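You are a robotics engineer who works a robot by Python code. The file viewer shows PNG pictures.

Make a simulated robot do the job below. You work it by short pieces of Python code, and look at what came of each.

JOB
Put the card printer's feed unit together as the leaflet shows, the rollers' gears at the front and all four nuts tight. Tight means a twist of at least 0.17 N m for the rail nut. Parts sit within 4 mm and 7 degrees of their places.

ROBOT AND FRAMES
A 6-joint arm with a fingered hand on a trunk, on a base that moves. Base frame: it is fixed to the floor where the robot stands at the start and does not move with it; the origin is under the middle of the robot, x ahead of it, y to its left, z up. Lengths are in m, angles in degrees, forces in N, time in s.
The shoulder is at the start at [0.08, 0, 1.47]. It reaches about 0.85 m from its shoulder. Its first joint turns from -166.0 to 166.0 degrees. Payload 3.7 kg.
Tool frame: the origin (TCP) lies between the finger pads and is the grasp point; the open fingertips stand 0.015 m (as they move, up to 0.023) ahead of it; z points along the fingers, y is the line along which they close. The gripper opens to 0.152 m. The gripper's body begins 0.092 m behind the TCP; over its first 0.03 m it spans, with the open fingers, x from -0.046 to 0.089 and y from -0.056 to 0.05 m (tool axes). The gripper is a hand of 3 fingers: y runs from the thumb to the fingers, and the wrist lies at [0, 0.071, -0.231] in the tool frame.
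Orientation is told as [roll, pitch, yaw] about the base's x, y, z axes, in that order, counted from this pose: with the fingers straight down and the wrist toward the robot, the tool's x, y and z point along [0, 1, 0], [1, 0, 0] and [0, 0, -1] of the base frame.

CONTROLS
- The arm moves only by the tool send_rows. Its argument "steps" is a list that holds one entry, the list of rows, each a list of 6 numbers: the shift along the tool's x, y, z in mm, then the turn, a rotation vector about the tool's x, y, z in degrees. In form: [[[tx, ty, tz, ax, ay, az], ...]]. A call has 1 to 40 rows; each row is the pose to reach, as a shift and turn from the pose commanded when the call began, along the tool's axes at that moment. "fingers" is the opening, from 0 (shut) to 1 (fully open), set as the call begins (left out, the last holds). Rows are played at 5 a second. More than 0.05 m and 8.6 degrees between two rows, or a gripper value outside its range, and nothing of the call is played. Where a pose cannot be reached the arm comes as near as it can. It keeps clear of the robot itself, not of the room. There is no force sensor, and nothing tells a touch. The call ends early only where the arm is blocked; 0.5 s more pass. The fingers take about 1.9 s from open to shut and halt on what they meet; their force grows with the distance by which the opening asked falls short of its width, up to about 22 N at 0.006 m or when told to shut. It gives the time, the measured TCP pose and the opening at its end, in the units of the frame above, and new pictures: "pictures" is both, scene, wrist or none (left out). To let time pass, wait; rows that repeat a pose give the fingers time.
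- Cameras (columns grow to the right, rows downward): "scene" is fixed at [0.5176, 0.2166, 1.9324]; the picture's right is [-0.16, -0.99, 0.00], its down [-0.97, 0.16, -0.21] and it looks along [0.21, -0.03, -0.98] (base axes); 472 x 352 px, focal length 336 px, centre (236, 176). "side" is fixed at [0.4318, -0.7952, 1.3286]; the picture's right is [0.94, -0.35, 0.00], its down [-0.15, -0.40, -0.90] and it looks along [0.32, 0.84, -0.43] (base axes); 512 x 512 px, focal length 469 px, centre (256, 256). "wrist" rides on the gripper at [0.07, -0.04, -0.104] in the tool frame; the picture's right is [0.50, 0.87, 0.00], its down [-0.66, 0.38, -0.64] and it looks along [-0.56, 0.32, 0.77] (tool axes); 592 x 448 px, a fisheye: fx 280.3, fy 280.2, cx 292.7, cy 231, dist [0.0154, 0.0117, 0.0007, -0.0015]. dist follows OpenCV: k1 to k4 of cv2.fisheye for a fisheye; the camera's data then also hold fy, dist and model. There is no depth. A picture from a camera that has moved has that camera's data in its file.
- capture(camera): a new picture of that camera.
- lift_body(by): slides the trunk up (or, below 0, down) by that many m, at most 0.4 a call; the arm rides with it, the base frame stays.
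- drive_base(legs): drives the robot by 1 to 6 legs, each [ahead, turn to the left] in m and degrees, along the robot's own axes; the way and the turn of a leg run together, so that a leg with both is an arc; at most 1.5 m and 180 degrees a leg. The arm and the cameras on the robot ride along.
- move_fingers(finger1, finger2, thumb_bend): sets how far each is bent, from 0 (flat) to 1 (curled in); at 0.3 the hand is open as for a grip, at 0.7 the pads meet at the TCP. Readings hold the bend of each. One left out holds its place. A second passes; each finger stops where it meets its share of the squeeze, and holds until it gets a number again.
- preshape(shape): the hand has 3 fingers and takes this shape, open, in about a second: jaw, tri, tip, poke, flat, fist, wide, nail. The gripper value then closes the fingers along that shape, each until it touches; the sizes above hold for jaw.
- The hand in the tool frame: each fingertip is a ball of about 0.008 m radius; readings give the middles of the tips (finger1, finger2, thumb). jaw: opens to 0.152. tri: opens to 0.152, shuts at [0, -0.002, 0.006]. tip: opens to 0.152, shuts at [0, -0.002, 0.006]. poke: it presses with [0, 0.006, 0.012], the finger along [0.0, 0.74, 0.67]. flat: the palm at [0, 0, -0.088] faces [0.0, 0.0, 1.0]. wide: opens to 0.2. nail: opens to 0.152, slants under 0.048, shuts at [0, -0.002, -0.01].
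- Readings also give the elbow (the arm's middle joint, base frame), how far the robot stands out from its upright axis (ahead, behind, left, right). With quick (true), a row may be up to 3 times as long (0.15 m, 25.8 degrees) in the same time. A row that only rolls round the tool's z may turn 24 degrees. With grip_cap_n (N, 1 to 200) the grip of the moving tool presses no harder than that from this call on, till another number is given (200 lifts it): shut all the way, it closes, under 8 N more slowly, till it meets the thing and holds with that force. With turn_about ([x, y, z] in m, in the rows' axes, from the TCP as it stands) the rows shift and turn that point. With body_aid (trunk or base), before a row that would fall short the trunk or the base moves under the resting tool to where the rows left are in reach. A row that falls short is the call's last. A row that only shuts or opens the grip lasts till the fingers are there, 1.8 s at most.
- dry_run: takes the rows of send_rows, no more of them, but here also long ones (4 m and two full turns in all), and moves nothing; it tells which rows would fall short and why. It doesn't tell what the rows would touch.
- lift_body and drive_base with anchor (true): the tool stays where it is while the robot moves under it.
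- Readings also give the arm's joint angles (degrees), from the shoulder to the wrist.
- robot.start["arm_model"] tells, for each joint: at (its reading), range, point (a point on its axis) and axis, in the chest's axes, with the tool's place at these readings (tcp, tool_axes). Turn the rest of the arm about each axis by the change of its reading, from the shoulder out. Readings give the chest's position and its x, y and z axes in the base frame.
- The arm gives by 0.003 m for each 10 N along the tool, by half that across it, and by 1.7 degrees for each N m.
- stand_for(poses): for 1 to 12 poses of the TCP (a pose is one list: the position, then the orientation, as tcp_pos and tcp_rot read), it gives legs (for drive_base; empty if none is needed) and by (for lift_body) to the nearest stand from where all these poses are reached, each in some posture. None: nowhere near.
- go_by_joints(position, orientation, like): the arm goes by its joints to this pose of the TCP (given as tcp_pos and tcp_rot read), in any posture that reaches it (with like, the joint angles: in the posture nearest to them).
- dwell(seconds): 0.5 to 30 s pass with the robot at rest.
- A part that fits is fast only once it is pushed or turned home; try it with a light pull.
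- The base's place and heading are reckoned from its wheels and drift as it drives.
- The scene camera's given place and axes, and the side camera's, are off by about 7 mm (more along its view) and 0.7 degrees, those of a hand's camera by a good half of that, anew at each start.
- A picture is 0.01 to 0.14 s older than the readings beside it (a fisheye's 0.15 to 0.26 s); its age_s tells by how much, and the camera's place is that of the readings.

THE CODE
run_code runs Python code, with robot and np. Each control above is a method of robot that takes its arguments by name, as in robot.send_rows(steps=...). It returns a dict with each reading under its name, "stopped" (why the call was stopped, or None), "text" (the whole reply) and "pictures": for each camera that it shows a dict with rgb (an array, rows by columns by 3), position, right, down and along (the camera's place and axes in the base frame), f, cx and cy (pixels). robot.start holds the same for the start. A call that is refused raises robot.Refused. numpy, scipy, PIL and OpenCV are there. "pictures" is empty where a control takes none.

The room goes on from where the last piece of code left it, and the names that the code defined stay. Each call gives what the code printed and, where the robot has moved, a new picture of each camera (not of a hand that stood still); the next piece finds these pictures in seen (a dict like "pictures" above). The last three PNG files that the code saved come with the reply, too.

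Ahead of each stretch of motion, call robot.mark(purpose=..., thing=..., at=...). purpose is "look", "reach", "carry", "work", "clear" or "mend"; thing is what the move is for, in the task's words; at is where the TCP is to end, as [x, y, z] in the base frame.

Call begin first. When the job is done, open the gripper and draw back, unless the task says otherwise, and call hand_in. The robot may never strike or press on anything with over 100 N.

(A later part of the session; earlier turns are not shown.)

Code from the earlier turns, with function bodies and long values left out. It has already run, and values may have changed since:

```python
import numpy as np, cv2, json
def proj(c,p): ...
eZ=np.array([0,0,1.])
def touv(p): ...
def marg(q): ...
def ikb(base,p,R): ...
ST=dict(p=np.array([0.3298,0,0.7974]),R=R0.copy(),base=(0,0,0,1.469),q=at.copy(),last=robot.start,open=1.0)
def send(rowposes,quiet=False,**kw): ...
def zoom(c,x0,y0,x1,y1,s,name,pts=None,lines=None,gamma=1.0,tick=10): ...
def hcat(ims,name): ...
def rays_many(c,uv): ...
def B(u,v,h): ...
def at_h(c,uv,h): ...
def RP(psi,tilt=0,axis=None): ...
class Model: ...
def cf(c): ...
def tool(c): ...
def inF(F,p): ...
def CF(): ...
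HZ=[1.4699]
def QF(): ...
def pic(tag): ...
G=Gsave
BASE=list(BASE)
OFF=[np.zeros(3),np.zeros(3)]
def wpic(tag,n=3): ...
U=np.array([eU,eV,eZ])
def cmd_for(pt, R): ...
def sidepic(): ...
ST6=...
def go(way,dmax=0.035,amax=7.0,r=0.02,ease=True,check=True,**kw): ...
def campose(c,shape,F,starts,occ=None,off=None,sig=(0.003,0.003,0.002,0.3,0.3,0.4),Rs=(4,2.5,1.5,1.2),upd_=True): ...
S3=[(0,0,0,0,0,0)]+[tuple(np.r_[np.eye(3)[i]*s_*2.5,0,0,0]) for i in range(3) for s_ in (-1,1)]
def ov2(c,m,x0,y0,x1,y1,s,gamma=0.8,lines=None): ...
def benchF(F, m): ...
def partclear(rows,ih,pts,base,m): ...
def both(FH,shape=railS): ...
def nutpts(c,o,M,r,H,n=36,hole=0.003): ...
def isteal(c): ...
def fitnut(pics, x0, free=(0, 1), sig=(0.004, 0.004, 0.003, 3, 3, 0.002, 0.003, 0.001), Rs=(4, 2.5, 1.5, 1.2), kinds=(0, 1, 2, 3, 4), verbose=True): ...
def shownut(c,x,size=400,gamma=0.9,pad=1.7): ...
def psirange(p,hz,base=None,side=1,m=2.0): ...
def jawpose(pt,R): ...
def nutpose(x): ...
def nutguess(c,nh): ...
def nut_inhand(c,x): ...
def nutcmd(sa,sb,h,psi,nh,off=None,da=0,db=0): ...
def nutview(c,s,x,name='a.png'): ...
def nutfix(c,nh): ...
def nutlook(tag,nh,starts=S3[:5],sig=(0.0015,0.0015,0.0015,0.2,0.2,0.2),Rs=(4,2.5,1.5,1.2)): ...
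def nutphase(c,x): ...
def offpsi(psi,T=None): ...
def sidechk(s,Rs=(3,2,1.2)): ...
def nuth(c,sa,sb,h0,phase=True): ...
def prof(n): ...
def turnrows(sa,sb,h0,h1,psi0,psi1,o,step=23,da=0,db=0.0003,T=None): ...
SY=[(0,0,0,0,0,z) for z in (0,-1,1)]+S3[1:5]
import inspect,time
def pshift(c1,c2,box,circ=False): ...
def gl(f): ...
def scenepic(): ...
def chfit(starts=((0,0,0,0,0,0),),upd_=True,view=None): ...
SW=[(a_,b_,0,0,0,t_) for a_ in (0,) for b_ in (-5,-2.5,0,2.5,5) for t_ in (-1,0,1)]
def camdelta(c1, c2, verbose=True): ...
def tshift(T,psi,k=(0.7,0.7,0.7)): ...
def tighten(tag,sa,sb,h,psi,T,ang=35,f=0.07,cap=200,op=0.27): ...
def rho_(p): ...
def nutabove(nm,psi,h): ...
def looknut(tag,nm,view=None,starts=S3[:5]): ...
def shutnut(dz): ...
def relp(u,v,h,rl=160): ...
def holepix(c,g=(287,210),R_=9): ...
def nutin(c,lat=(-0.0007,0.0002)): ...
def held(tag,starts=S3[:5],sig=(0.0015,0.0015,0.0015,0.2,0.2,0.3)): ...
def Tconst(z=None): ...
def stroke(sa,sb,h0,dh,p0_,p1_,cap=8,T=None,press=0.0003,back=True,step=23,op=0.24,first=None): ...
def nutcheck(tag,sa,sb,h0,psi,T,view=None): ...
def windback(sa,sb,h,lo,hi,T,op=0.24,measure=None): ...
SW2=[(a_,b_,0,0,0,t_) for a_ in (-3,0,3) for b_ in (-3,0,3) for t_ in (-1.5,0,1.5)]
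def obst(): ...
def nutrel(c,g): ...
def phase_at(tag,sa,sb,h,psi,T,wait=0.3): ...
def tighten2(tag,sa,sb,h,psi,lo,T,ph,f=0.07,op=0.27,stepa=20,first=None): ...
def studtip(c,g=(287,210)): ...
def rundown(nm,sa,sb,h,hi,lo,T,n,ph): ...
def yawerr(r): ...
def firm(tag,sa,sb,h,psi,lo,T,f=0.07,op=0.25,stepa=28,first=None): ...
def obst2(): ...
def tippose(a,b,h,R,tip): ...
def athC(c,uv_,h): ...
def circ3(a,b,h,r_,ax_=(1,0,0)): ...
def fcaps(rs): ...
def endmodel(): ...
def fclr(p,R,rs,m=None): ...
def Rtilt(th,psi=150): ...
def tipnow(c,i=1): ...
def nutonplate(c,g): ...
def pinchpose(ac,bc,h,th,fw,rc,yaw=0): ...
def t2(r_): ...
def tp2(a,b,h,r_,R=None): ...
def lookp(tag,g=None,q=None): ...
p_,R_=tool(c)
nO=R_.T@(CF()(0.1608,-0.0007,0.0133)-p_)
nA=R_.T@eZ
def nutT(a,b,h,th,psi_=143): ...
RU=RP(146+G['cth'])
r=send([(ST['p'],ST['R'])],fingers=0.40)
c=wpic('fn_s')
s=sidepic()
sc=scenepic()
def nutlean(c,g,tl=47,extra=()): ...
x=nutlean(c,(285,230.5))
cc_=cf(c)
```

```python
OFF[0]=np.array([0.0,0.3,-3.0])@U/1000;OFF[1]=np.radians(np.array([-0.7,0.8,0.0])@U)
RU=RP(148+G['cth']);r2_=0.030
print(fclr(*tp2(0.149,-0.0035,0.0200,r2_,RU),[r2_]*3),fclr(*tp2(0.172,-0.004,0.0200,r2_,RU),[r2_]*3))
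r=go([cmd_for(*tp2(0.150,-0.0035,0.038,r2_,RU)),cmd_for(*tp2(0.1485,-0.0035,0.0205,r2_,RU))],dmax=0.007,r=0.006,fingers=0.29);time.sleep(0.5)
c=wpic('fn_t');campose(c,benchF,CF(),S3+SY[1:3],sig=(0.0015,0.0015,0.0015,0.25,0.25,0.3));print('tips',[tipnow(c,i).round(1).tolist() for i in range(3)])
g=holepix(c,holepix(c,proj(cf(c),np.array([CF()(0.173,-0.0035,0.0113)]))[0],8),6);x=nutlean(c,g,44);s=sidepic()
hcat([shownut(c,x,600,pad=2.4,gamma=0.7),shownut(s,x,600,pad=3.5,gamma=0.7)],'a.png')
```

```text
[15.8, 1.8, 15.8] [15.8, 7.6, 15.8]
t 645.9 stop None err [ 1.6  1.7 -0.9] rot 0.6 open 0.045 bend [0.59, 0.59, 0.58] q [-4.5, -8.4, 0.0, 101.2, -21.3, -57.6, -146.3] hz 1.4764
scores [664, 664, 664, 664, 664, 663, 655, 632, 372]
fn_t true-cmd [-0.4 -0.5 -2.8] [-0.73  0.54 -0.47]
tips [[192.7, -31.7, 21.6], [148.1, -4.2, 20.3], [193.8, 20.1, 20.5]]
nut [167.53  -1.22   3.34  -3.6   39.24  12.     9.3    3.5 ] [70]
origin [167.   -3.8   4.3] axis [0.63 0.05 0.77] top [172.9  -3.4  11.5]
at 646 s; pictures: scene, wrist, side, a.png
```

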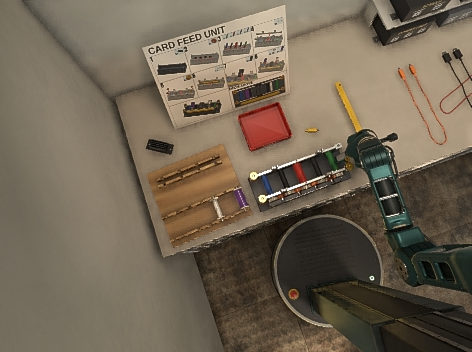

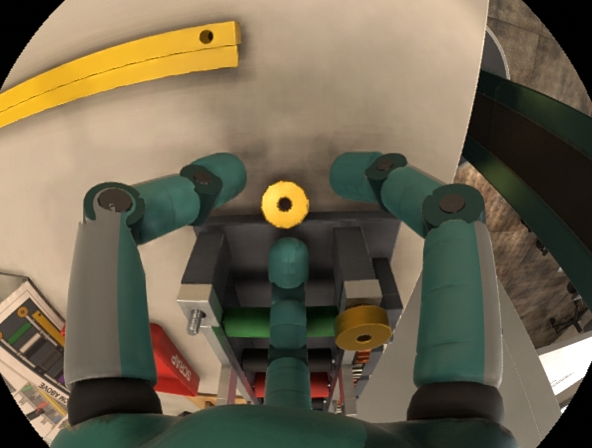

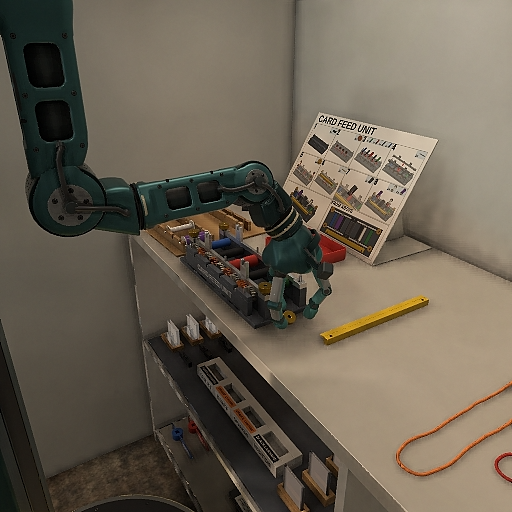

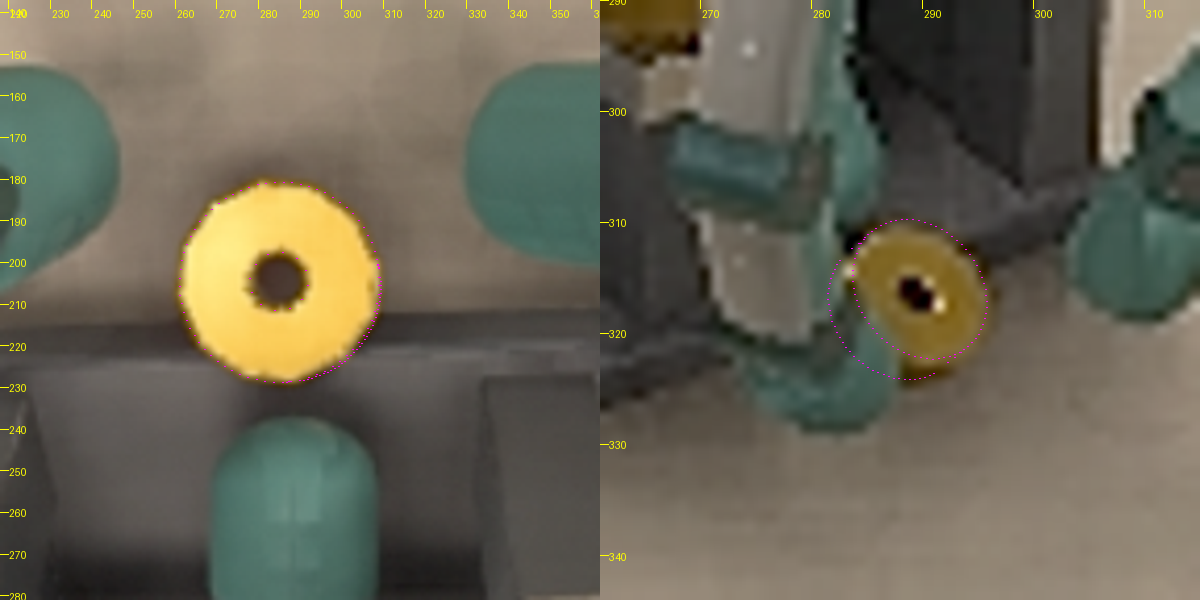

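```python
r=go([cmd_for(*tp2(0.152,-0.0035,0.0195,r2_,RU)),cmd_for(*tp2(0.170,-0.0035,0.0190,r2_,RU))],dmax=0.003,r=0.002);time.sleep(0.5);print(r['fingertips'])
c=wpic('fn_u');campose(c,benchF,CF(),S3+SY[1:3],sig=(0.0015,0.0015,0.0015,0.25,0.25,0.3));print('tips',[tipnow(c,i).round(1).tolist() for i in range(3)]);s=sidepic()
hcat([zoom(c,230,150,345,265,5.5,None,gamma=0.7),zoom(s,265,295,335,365,9,None,gamma=0.6)],'a.png')
```

```text
t 648.1 stop None err [ 0.9  3.5 -1.6] rot 0.43 open 0.0453 bend [0.59, 0.58, 0.58] q [0.5, -7.8, 0.0, 100.3, -17.6, -55.4, -152.4] hz 1.4763
[[0.0265, 0.0144, 0.0052], [-0.0259, 0.0151, 0.0062], [-0.0004, -0.0299, 0.0062]]
scores [545, 536, 528, 525, 523, 522, 521, 365, 319]
fn_u true-cmd [-2.4 -0.7 -3.1] [-0.51  0.55 -0.5 ]
tips [[212.8, -31.0, 19.4], [168.0, -3.8, 18.5], [213.5, 20.8, 18.6]]
at 648 s; pictures: scene, wrist, side, a.png
```

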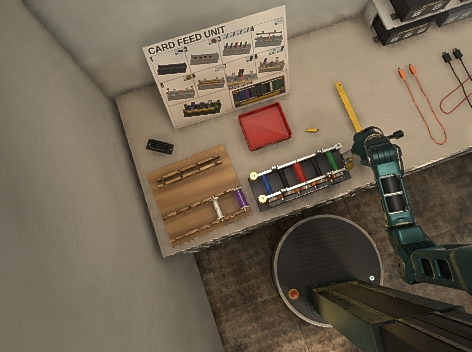

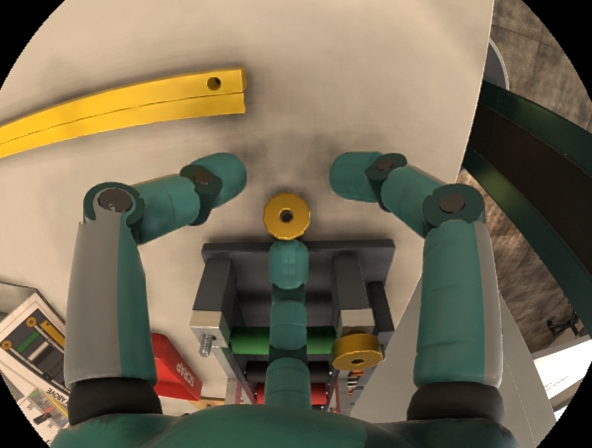

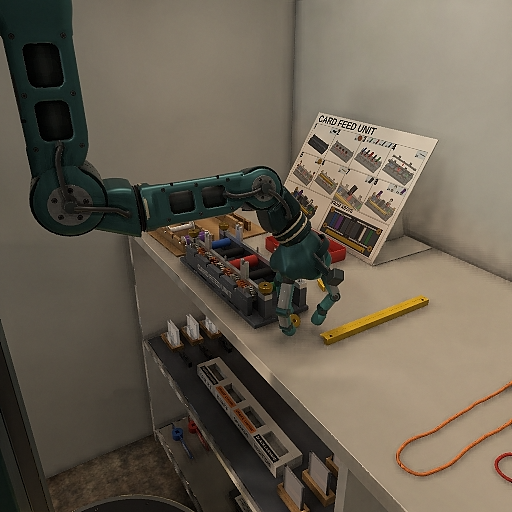

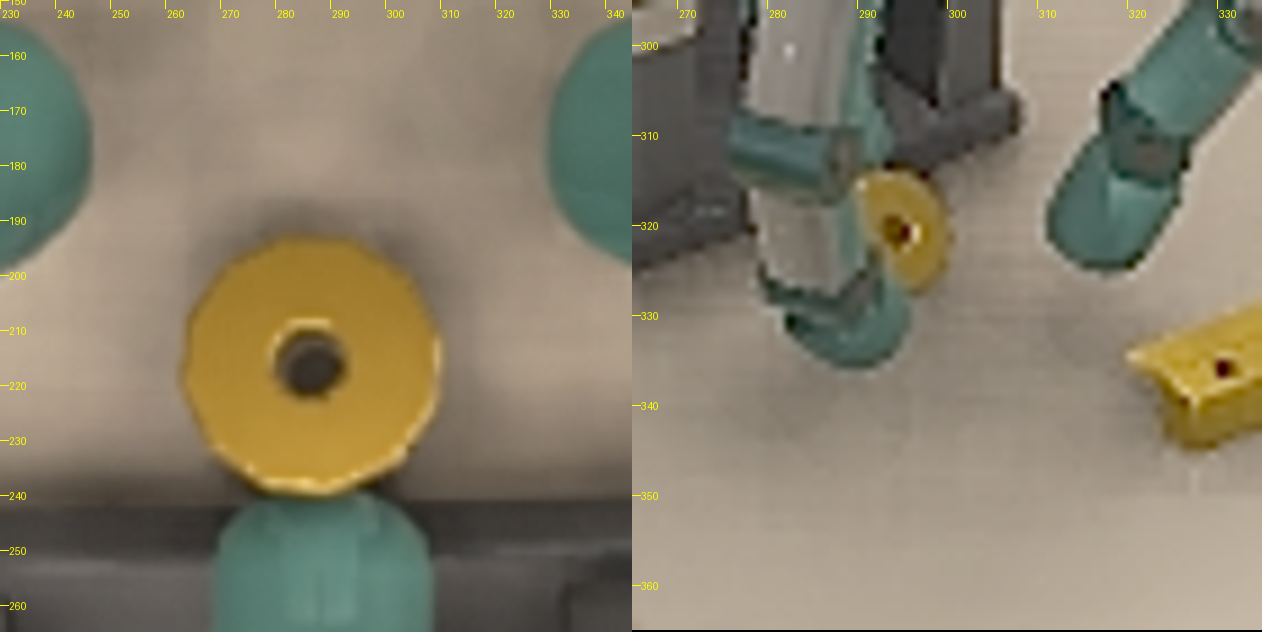

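```python
import inspect,time
c=wpic('fn_v');campose(c,benchF,CF(),S3+SY[1:3],sig=(0.0015,0.0015,0.0015,0.25,0.25,0.3));print('tips',[tipnow(c,i).round(1).tolist() for i in range(3)])
s=sidepic()
hcat([zoom(c,230,160,350,280,6,None,gamma=0.7),zoom(s,250,275,325,350,9,None,gamma=0.55)],'a.png')
from PIL import Image
Image.fromarray(c['rgb']).resize((1184,896),Image.LANCZOS).save('b.png')
print(OFF,ST['p'],ST['open'])
```

```text
scores [546, 541, 537, 532, 529, 528, 525, 522, 465]
fn_v true-cmd [-2.6 -0.8 -3.3] [-0.45  0.61 -0.54]
tips [[212.6, -31.0, 19.2], [167.9, -3.8, 18.4], [213.4, 20.8, 18.5]]
[array([-0.0012,  0.0024, -0.0033]), array([ 0.0092,  0.0096, -0.0094])] [ 0.744  -0.198   0.8806] 0.29
at 648 s; pictures: a.png, b.png
```

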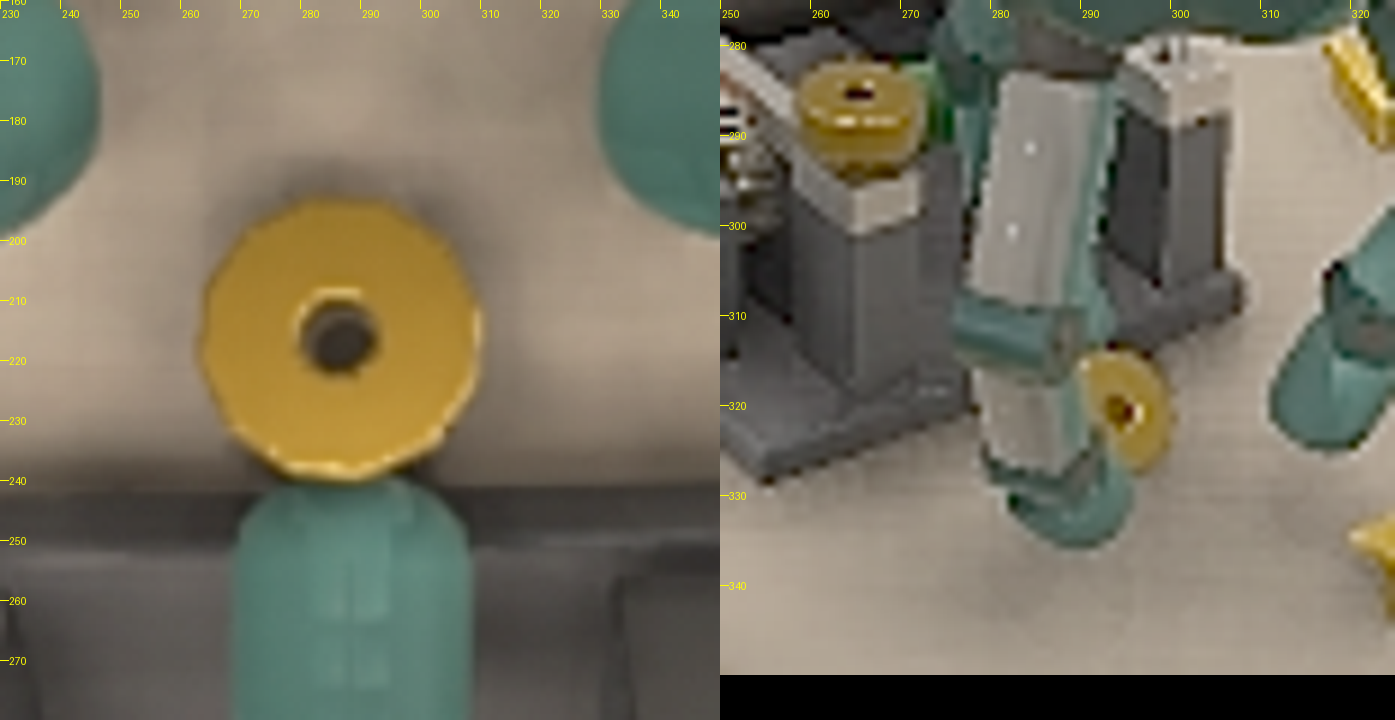

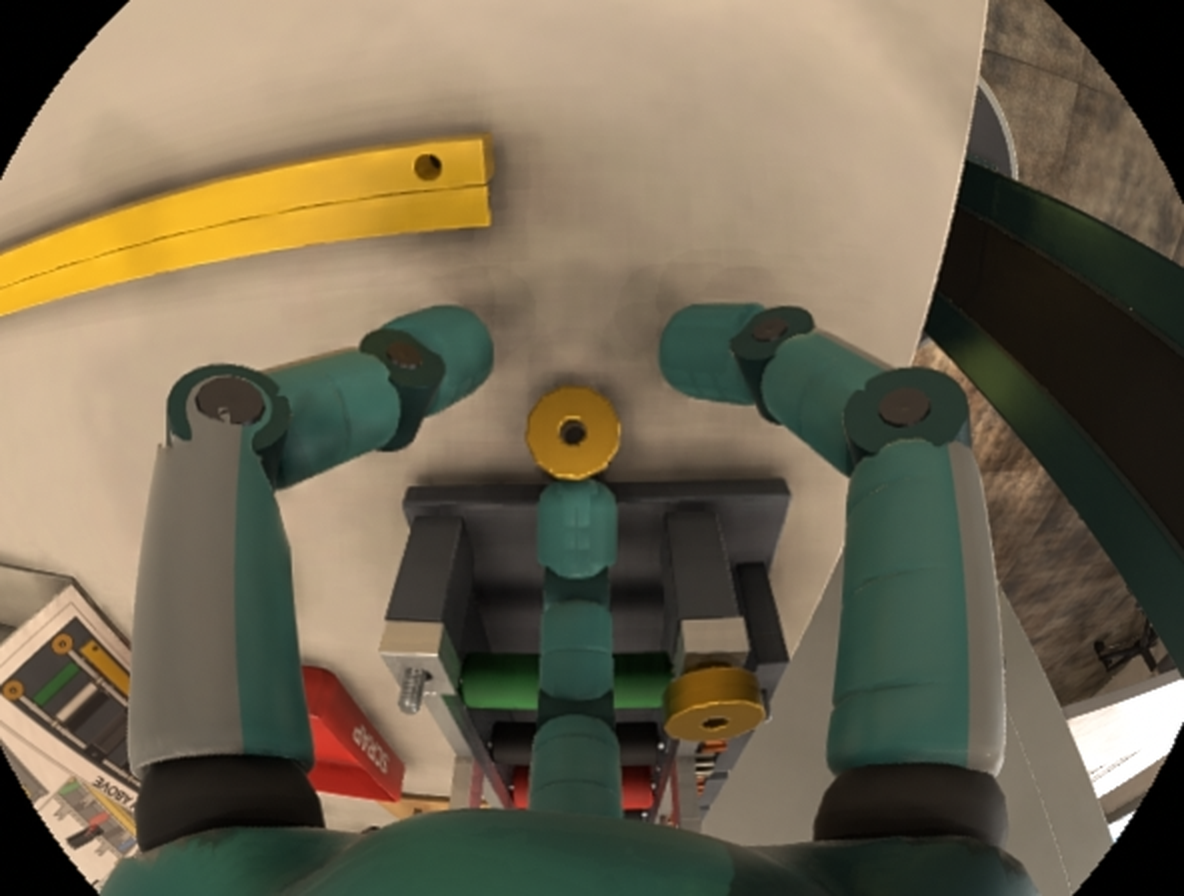

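```python
x=nutlean(c,(286.3,215.3),55)
tipT=np.array(c['last']['fingertips'][1]);print(tipT)
robot.mark(purpose='mend',thing='fourth nut',at=(ST['p']+eZ*0.018).tolist())
eA,eB=CF().M[0],CF().M[1]
p0_=ST['p'].copy();R_=ST['R']
r=send([(p0_-eA*0.0015+eZ*0.001,R_),(p0_-eA*0.002+eZ*0.004,R_),(p0_-eA*0.002+eZ*0.010,R_),(p0_-eA*0.001+eZ*0.016,R_),(p0_+eA*0.004+eZ*0.019,R_)])
time.sleep(0.6)
c=wpic('fn_w');campose(c,benchF,CF(),S3+SY[1:3],sig=(0.0015,0.0015,0.0015,0.25,0.25,0.3));print('tips',[tipnow(c,i).round(1).tolist() for i in range(3)])
s=sidepic()
hcat([zoom(c,230,160,350,280,6,None,gamma=0.7),zoom(s,250,275,325,350,9,None,gamma=0.55)],'a.png')
```

```text
nut [181.25  -0.2    4.83   2.2   47.56  12.     9.3    3.5 ] [61]
origin [180.7  -3.    5.8] axis [ 0.74 -0.04  0.67] top [187.6  -3.4  12.1]
[-0.0259  0.0151  0.0062]
t 649.6 stop None err [ 1.1  1.3 -1.9] rot 0.43 open 0.0453 bend [0.59, 0.58, 0.58] q [1.6, -7.9, 0.0, 104.2, -16.1, -58.8, -155.0] hz 1.4763
scores [624, 622, 619, 619, 617, 492, 479, 408, 369]
fn_w true-cmd [ 0.6 -0.6 -3.4] [-0.92 -0.   -0.66]
tips [[219.8, -31.0, 38.4], [175.1, -3.7, 36.9], [220.7, 20.8, 37.2]]
at 650 s; pictures: scene, wrist, side, a.png
```

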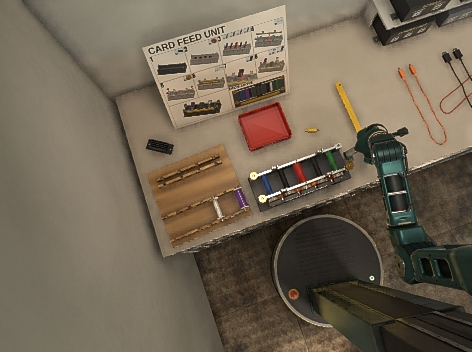

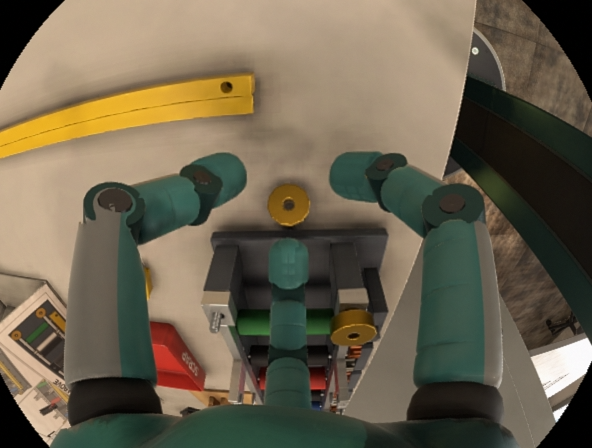

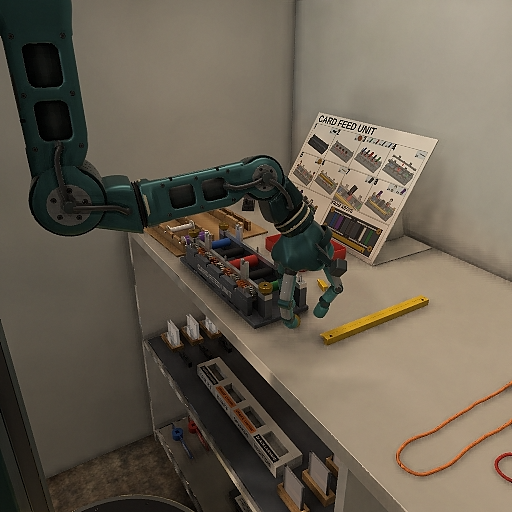

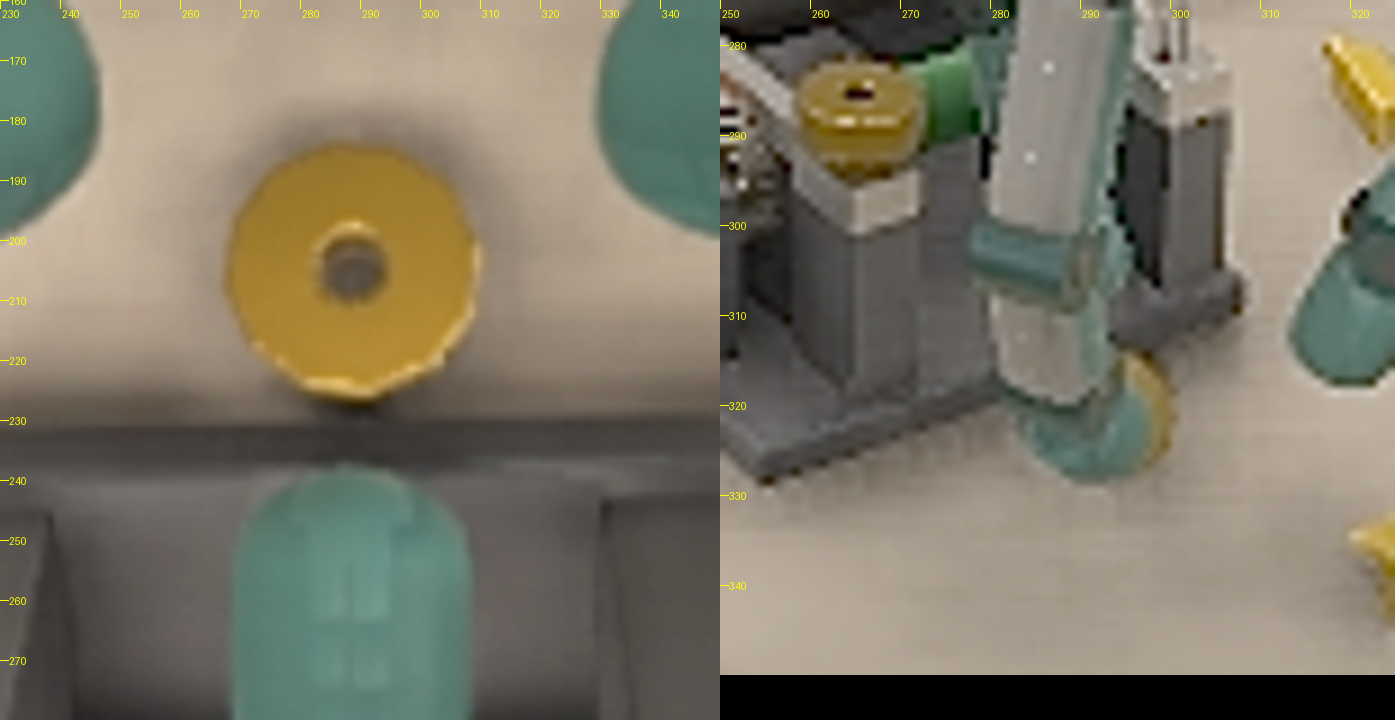

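```python
x=nutlean(c,(288.6,204.5),47)
print(G['dz'],G['bz'])
RU=RP(148+G['cth'])
for r_ in (0.030,0.022,0.016):
    for (a,h) in ((0.174,0.0175),(0.180,0.021)):
        p,R=tp2(a,-0.003,h,r_,RU);print(r_,a,fclr(p,R,[r_]*3))
```

```text
nut [183.2   -1.1    3.78  -0.2   40.24  12.     9.3    3.5 ] [71]
origin [182.7  -3.9   4.7] axis [ 0.65 -0.01  0.76] top [188.7  -4.   11.8]
-0.0009518962601673288 -0.005
0.03 0.174 [13.3, 7.3, 13.3]
0.03 0.18 [16.8, 13.0, 10.9]
0.022 0.174 [13.1, 6.8, 13.1]
0.022 0.18 [16.6, 13.2, 16.6]
0.016 0.174 [13.0, 6.3, 13.0]
0.016 0.18 [16.5, 12.7, 16.5]
at 650 s; pictures: none, as the robot has not moved
```

```python
r_=0.022
way=[cmd_for(*tp2(a,-0.004,h,r_,RU)) for a,h in ((0.183,0.036),(0.190,0.033),(0.194,0.027),(0.1915,0.0235),(0.188,0.022),(0.1845,0.021),(0.181,0.0205))]
robot.mark(purpose='mend',thing='fourth nut',at=way[-1][0].tolist())
r=send(way,fingers=0.19)
time.sleep(0.6)
c=wpic('fn_x');campose(c,benchF,CF(),S3+SY[1:3],sig=(0.0015,0.0015,0.0015,0.25,0.25,0.3));print('tips',[tipnow(c,i).round(1).tolist() for i in range(3)])
s=sidepic()
hcat([zoom(c,230,160,350,280,6,None,gamma=0.7),zoom(s,250,275,325,350,9,None,gamma=0.55)],'a.png')
```

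```text
t 651.5 stop None err [ 1.7  3.2 -2.7] rot 0.45 open 0.0294 bend [0.63, 0.62, 0.62] q [1.9, -7.9, 0.0, 100.7, -15.6, -55.1, -154.4] hz 1.4763
scores [545, 545, 542, 541, 537, 535, 530, 507, 326]
fn_x true-cmd [ 1.9 -1.4 -2.4] [-0.58  0.29 -0.51]
tips [[215.2, -24.9, 22.3], [181.2, -3.6, 21.5], [216.6, 13.8, 21.5]]
at 651 s; pictures: scene, wrist, side, a.png
```

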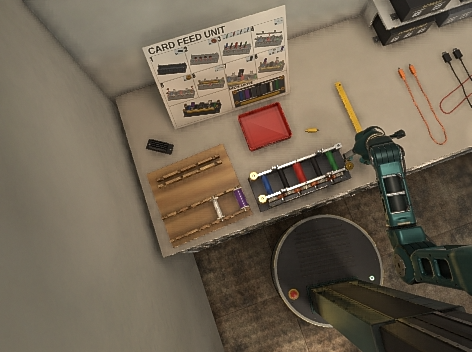

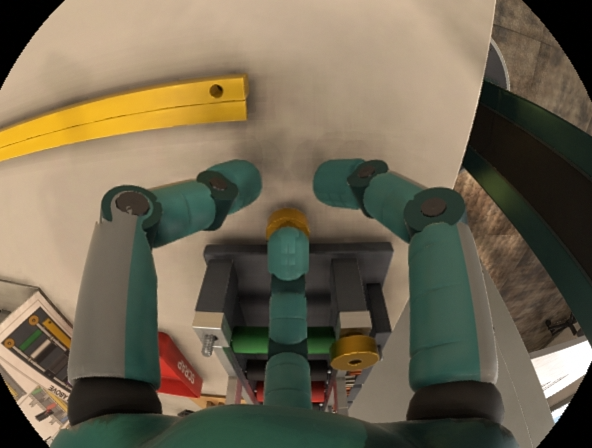

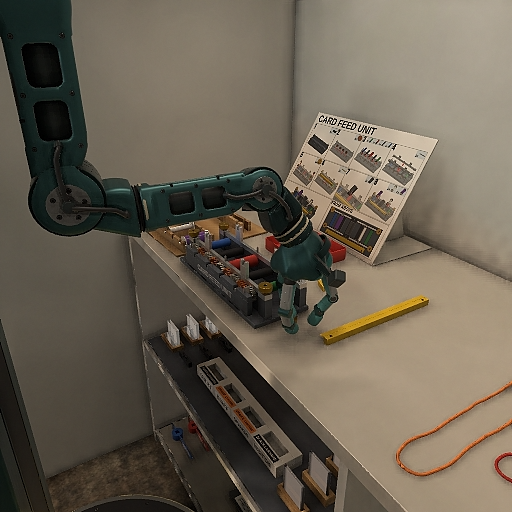

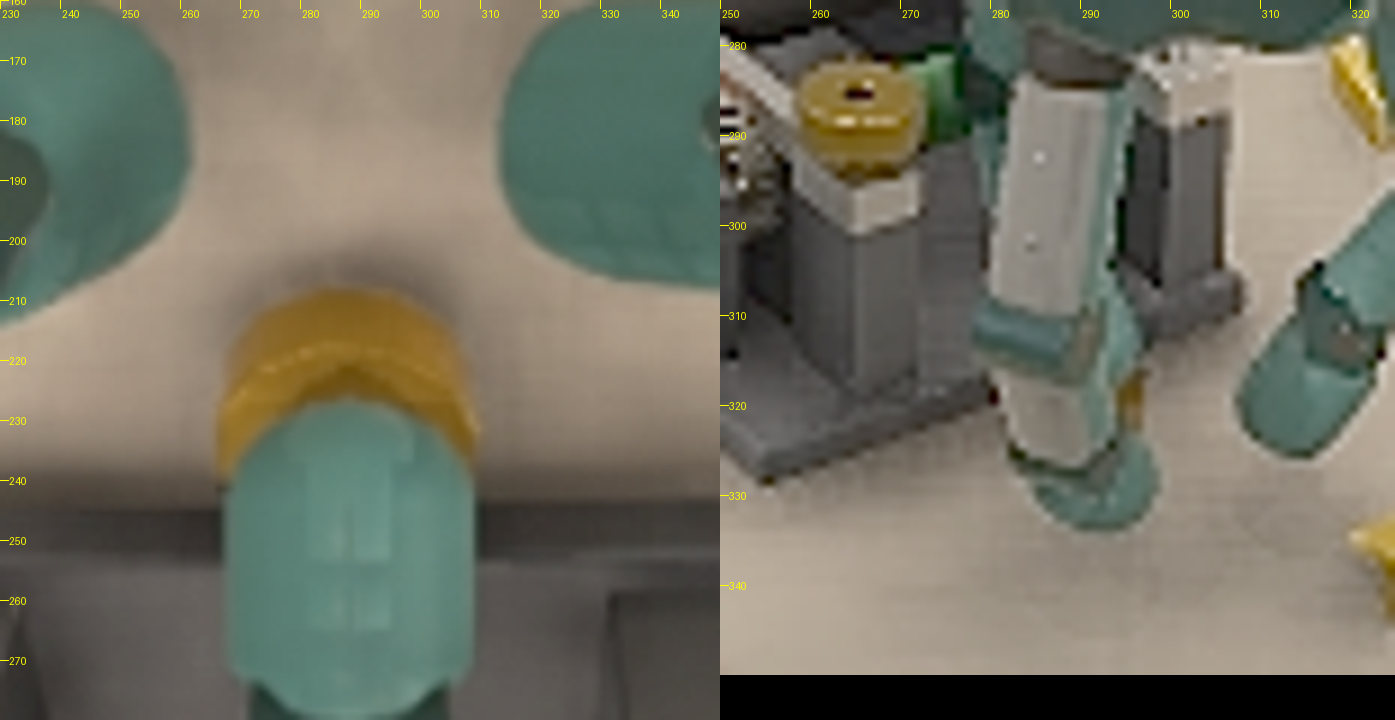

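```python
for a0 in (0.173,0.176,0.179):
    o_=touv(CF()(a0,-0.004,0));x=fitnut([c],[o_[0],o_[1],-0.001],free=(0,1),Rs=(3,2,1.2),verbose=True);print((inF(CF(),B(*x[:3]))*1000).round(1))
shownut(c,x,600,pad=2.2).save('a.png')
```

```text
nut [175.89  -1.11  -1.     0.     0.    12.     9.3    3.5 ] [43]
[175.4  -3.8  -0. ]
nut [175.9   -1.11  -1.     0.     0.    12.     9.3    3.5 ] [43]
[175.4  -3.8  -0. ]
nut [180.13  -0.47  -1.     0.     0.    12.     9.3    3.5 ] [29]
[179.6  -3.3  -0. ]
at 651 s; pictures: a.png
```

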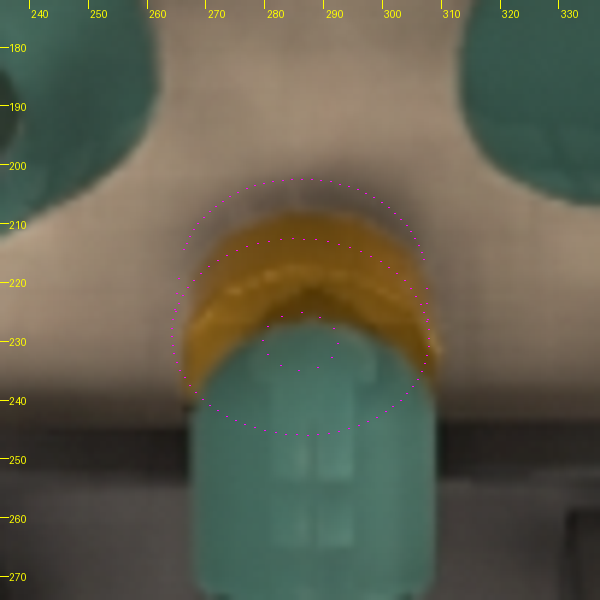

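```python
print(OFF)
r_=0.0228
def pr(a,b,h): return cmd_for(*tp2(a,b,h,r_,RU))
way=[pr(0.176,-0.0038,0.0212),pr(0.1715,-0.0038,0.020),pr(0.171,-0.0038,0.0185),pr(0.171,-0.0038,0.0172),pr(0.171,-0.0038,0.0170)]+[pr(0.171+0.003*k,-0.0038-0.0007*k,0.0170) for k in range(1,4)]
robot.mark(purpose='mend',thing='fourth nut',at=way[-1][0].tolist())
r=send(way)
time.sleep(0.6)
c=wpic('fn_y');campose(c,benchF,CF(),S3+SY[1:3],sig=(0.0015,0.0015,0.0015,0.25,0.25,0.3));print('tips',[tipnow(c,i).round(1).tolist() for i in range(3)])
for a0 in (0.178,0.181,0.184):
    o_=touv(CF()(a0,-0.005,0));x=fitnut([c],[o_[0],o_[1],-0.001],free=(0,1),Rs=(3,2,1.2),verbose=True);print((inF(CF(),B(*x[:3]))*1000).round(1))
s=sidepic()
hcat([zoom(c,230,160,350,280,6,None,gamma=0.7),zoom(s,250,275,325,350,9,None,gamma=0.55)],'a.png')
```

```text
[array([-0.0011, -0.0021, -0.0024]), array([ 0.0033,  0.0108, -0.0089])]
t 653.5 stop None err [3.7 4.9 2.1] rot 0.76 open 0.0298 bend [0.63, 0.6, 0.62] q [1.4, -7.9, 0.0, 100.5, -16.0, -55.0, -153.6] hz 1.4748
scores [335, 318, 309, 304, 295, 288, 255, 246, 182]
fn_y true-cmd [ 0.2  0.9 -2.5] [-0.82  0.68 -0.05]
tips [[212.1, -23.6, 17.8], [174.0, -3.5, 15.9], [213.4, 15.0, 16.6]]
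nut [179.88  -2.08  -1.     0.     0.    12.     9.3    3.5 ] [53]
[179.3  -4.9  -0. ]
nut [180.78  -2.39  -1.     0.     0.    12.     9.3    3.5 ] [54]
[180.2  -5.2  -0. ]
nut [184.68  -2.5   -1.     0.     0.    12.     9.3    3.5 ] [37]
[184.1  -5.4  -0. ]
at 653 s; pictures: scene, wrist, side, a.png
```

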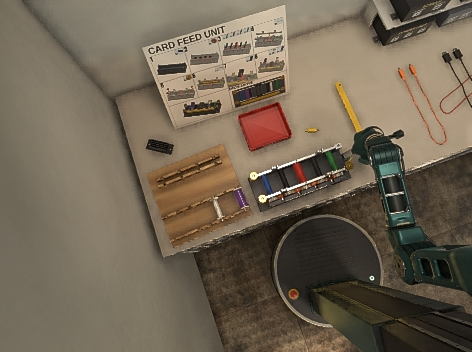

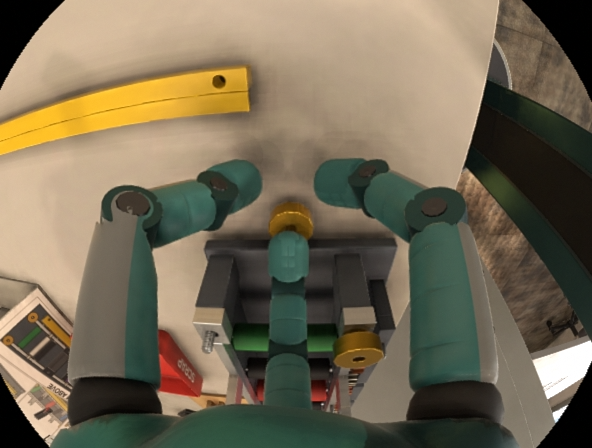

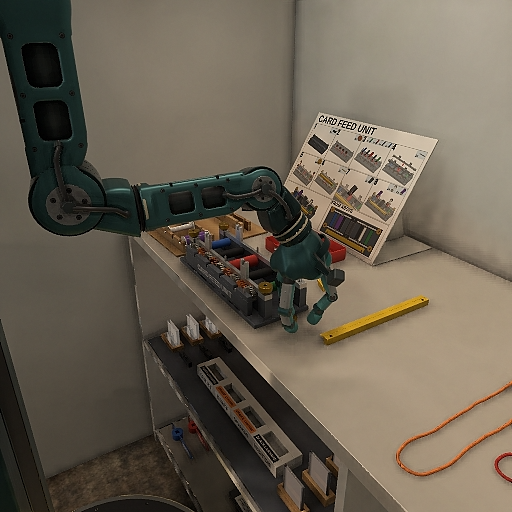

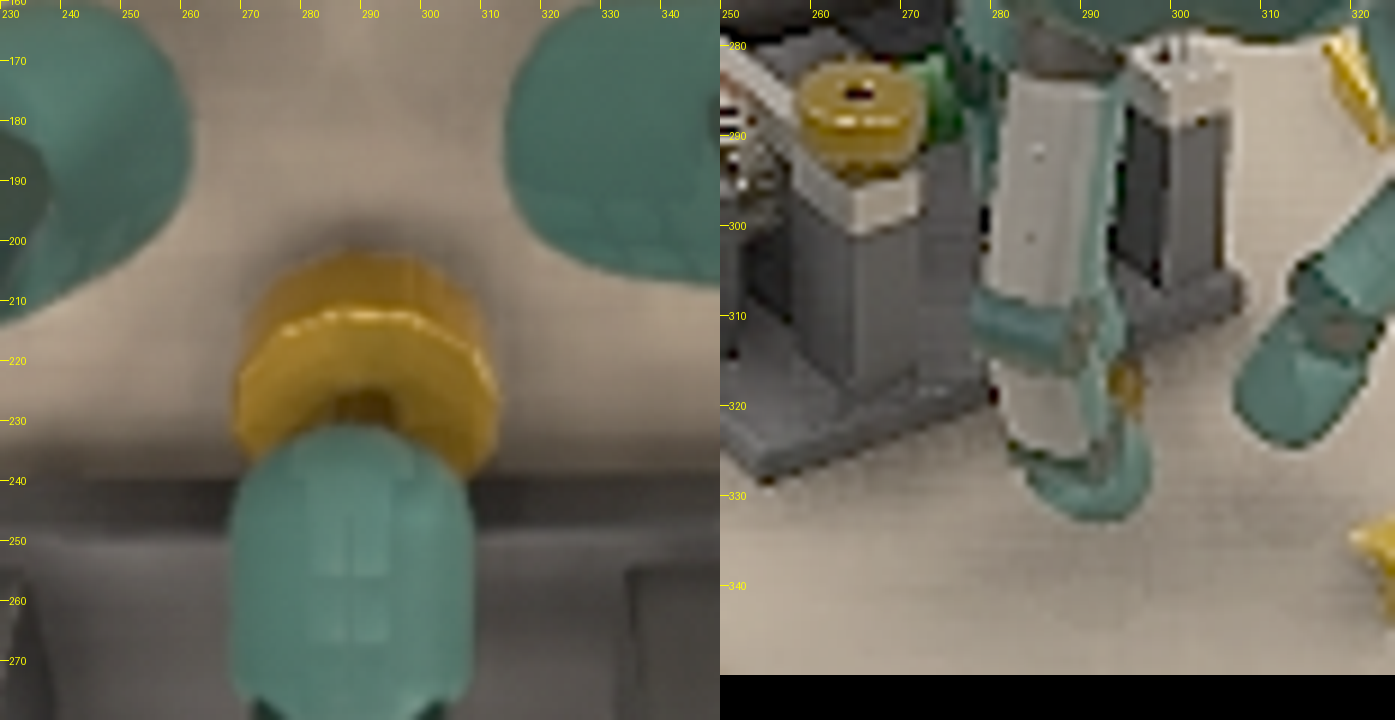

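```python
print(len(ST6),len(SW),len(SW2))
p_,R_=c['cp'],c['cR']
campose(c,benchF,CF(),ST6+SW,sig=(0.004,0.004,0.004,0.6,0.6,0.5),upd_=False);print('tips',[tipnow(c,i).round(1).tolist() for i in range(3)])
for a0 in (0.178,0.181,0.184):
    o_=touv(CF()(a0,-0.005,0));x=fitnut([c],[o_[0],o_[1],-0.001],free=(0,1),Rs=(3,2,1.2),verbose=True);print((inF(CF(),B(*x[:3]))*1000).round(1))
ov2(c,benchF(CF(),Model()),160,60,420,400,3).save('a.png')
```

```text
12 15 27
scores [512, 382, 380, 367, 363, 361, 361, 359, 353, 351, 339, 329, 327, 285, 262, 262, 255, 250, 247, 236, 225, 223, 215, 208, 206, 183, 168]
fn_y true-cmd [-0.6  1.   2.3] [-0.52  0.73 -0.25]
tips [[211.3, -23.5, 22.5], [173.2, -3.2, 20.7], [212.6, 15.2, 21.5]]
nut [177.84  -1.83  -1.     0.     0.    12.     9.3    3.5 ] [37]
[177.3  -4.6  -0. ]
nut [182.07  -2.15  -1.     0.     0.    12.     9.3    3.5 ] [41]
[181.5  -5.   -0. ]
nut [184.47  -1.99  -1.     0.     0.    12.     9.3    3.5 ] [26]
[183.9  -4.9  -0. ]
at 653 s; pictures: a.png
```

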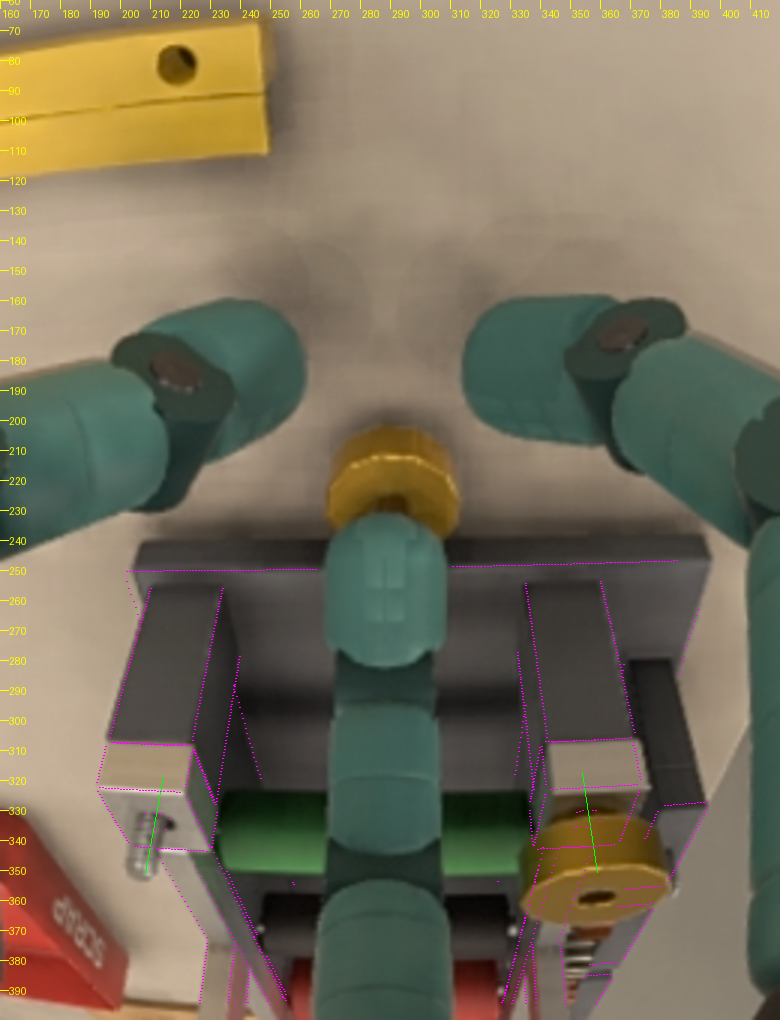

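```python
p0_=ST['p'].copy();R_=ST['R']
way=[(p0_+eZ*0.0015,R_)]+[(p0_+eZ*0.0022+eA*0.0025*k-eB*0.0007*k,R_) for k in range(1,9)]
robot.mark(purpose='mend',thing='fourth nut',at=way[-1][0].tolist())
r=send(way)
time.sleep(0.6)
c=wpic('fn_z');campose(c,benchF,CF(),ST6+SW,off=[np.array([0,0,0.]),OFF[1]],sig=(0.004,0.004,0.004,0.6,0.6,0.5),upd_=False);print('tips',[tipnow(c,i).round(1).tolist() for i in range(3)])
for a0 in (0.196,0.199,0.202):
    o_=touv(CF()(a0,-0.010,0));x=fitnut([c],[o_[0],o_[1],-0.001],free=(0,1),Rs=(3,2,1.2),verbose=True);print((inF(CF(),B(*x[:3]))*1000).round(1))
s=sidepic()
hcat([zoom(c,230,160,350,280,6,None,gamma=0.7),zoom(s,250,275,325,350,9,None,gamma=0.55)],'a.png')
```

```text
t 655.7 stop None err [ 2.1  2.1 -1. ] rot 0.16 open 0.0292 bend [0.63, 0.63, 0.62] q [5.9, -8.2, 0.0, 100.7, -13.1, -53.8, -159.1] hz 1.4761
scores [483, 480, 477, 477, 476, 442, 441, 441, 437, 437, 437, 436, 431, 430, 358, 302, 296, 295, 241, 229, 222, 219, 217, 215, 205, 199, 181]
fn_z true-cmd [-2.2  0.9 -3.8] [-0.78  1.41  0.37]
tips [[229.9, -29.1, 18.5], [196.8, -10.2, 17.9], [230.8, 9.6, 17.4]]
nut [196.81  -5.71  -1.     0.     0.    12.     9.3    3.5 ] [40]
[196.2  -8.7  -0. ]
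nut [198.08  -5.76  -1.     0.     0.    12.     9.3    3.5 ] [36]
[197.5  -8.8  -0. ]
nut [203.14  -5.63  -1.     0.     0.    12.     9.3    3.5 ] [31]
[202.6  -8.7  -0. ]
at 656 s; pictures: scene, wrist, side, a.png
```

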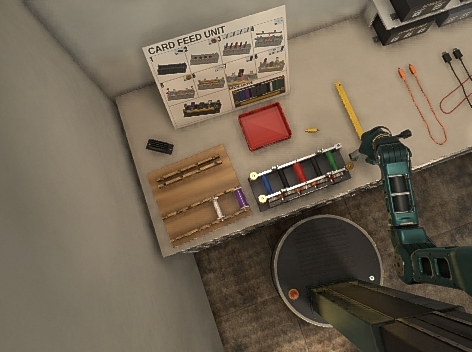

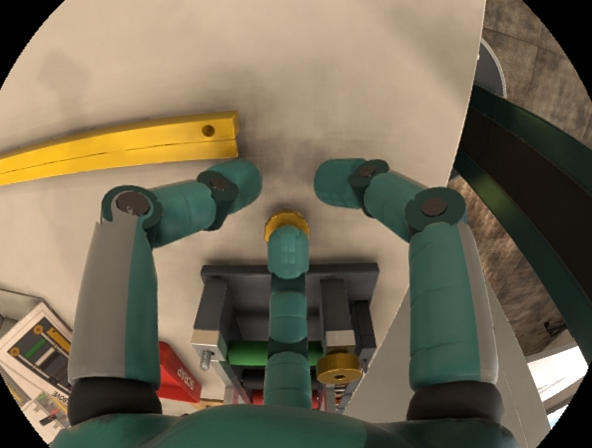

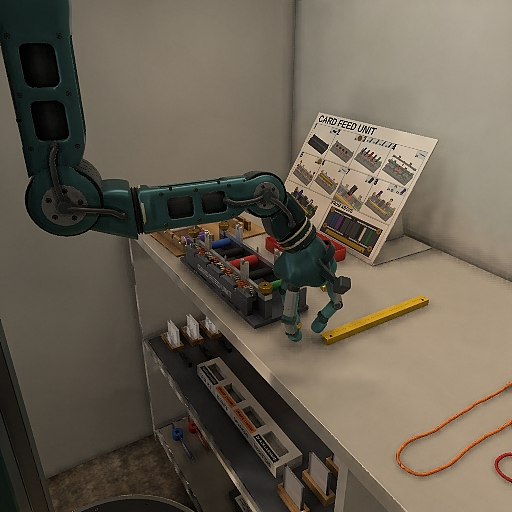

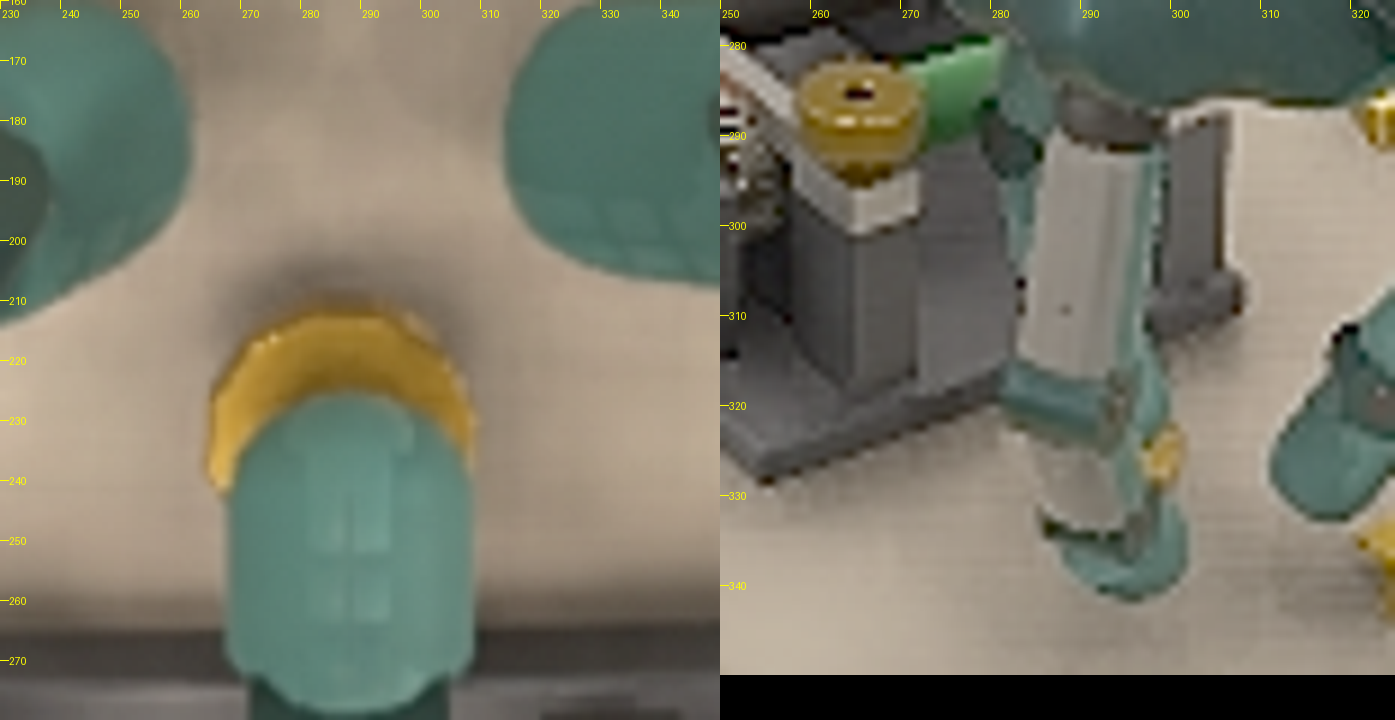

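```python
campose(c,benchF,CF(),S3,off=[U.T@np.array([-0.0015,0.001,-0.003]),U.T@np.radians([-0.7,0.7,-0.2])],sig=(0.0015,0.0015,0.0015,0.25,0.25,0.3));print('tips',[tipnow(c,i).round(1).tolist() for i in range(3)])
ims=[]
for tl in (25,35,45):
    x=nutlean(c,(286,233),tl);ims.append(shownut(c,x,450,pad=1.8))
hcat(ims,'a.png')
for a in (0.185,0.190,0.195,0.200):
    for psi in (120,135,143,150,165):
        p,R=jawpose(CF()(a,-0.009,0.008),RP(psi+G['cth']));p=p+OFF[0];print(a,psi,fclr(p,RP(psi+G['cth']),[0.027]*3),end=' | ')
    print()
```

```text
scores [477, 475, 475, 470, 468, 438, 241]
fn_z true-cmd [-2.1  0.4 -3.3] [-0.6   0.95 -0.01]
tips [[229.9, -29.7, 19.1], [196.9, -10.5, 18.2], [231.0, 9.0, 18.0]]
nut [191.07  -5.8    0.07  -2.42  26.04  12.     9.3    3.5 ] [40]
origin [190.5  -8.8   1. ] axis [0.44 0.03 0.9 ] top [194.6  -8.4   9.4]
nut [190.45  -5.6    1.88  -1.18  37.    12.     9.3    3.5 ] [41]
origin [189.9  -8.5   2.8] axis [0.6  0.01 0.8 ] top [195.5  -8.4  10.3]
nut [189.92  -5.93   3.49  -2.93  46.2   12.     9.3    3.5 ] [24]
origin [189.3  -8.9   4.4] axis [0.72 0.04 0.69] top [196.   -8.5  10.9]
0.185 120 [3.7, -8.2, 3.7] | 0.185 135 [3.7, -8.5, 3.7] | 0.185 143 [3.7, -8.5, 3.7] | 0.185 150 [3.7, -8.5, 3.7] | 0.185 165 [3.7, -8.5, 3.7] | 
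0.19 120 [3.7, -4.4, 3.7] | 0.19 135 [3.7, -6.6, 3.7] | 0.19 143 [3.7, -7.1, 3.7] | 0.19 150 [3.7, -7.3, 3.7] | 0.19 165 [3.7, -7.0, 3.7] | 
0.195 120 [3.7, -0.6, 3.7] | 0.195 135 [3.7, -3.0, 3.7] | 0.195 143 [3.7, -3.6, 3.7] | 0.195 150 [3.7, -3.8, 3.7] | 0.195 165 [3.7, -7.0, 3.7] | 
0.2 120 [3.7, 2.0, 3.7] | 0.2 135 [3.7, 0.6, 3.7] | 0.2 143 [3.7, -0.1, 3.7] | 0.2 150 [3.7, -0.2, 3.7] | 0.2 165 [3.7, -7.0, 3.7] | 
at 656 s; pictures: a.png
```

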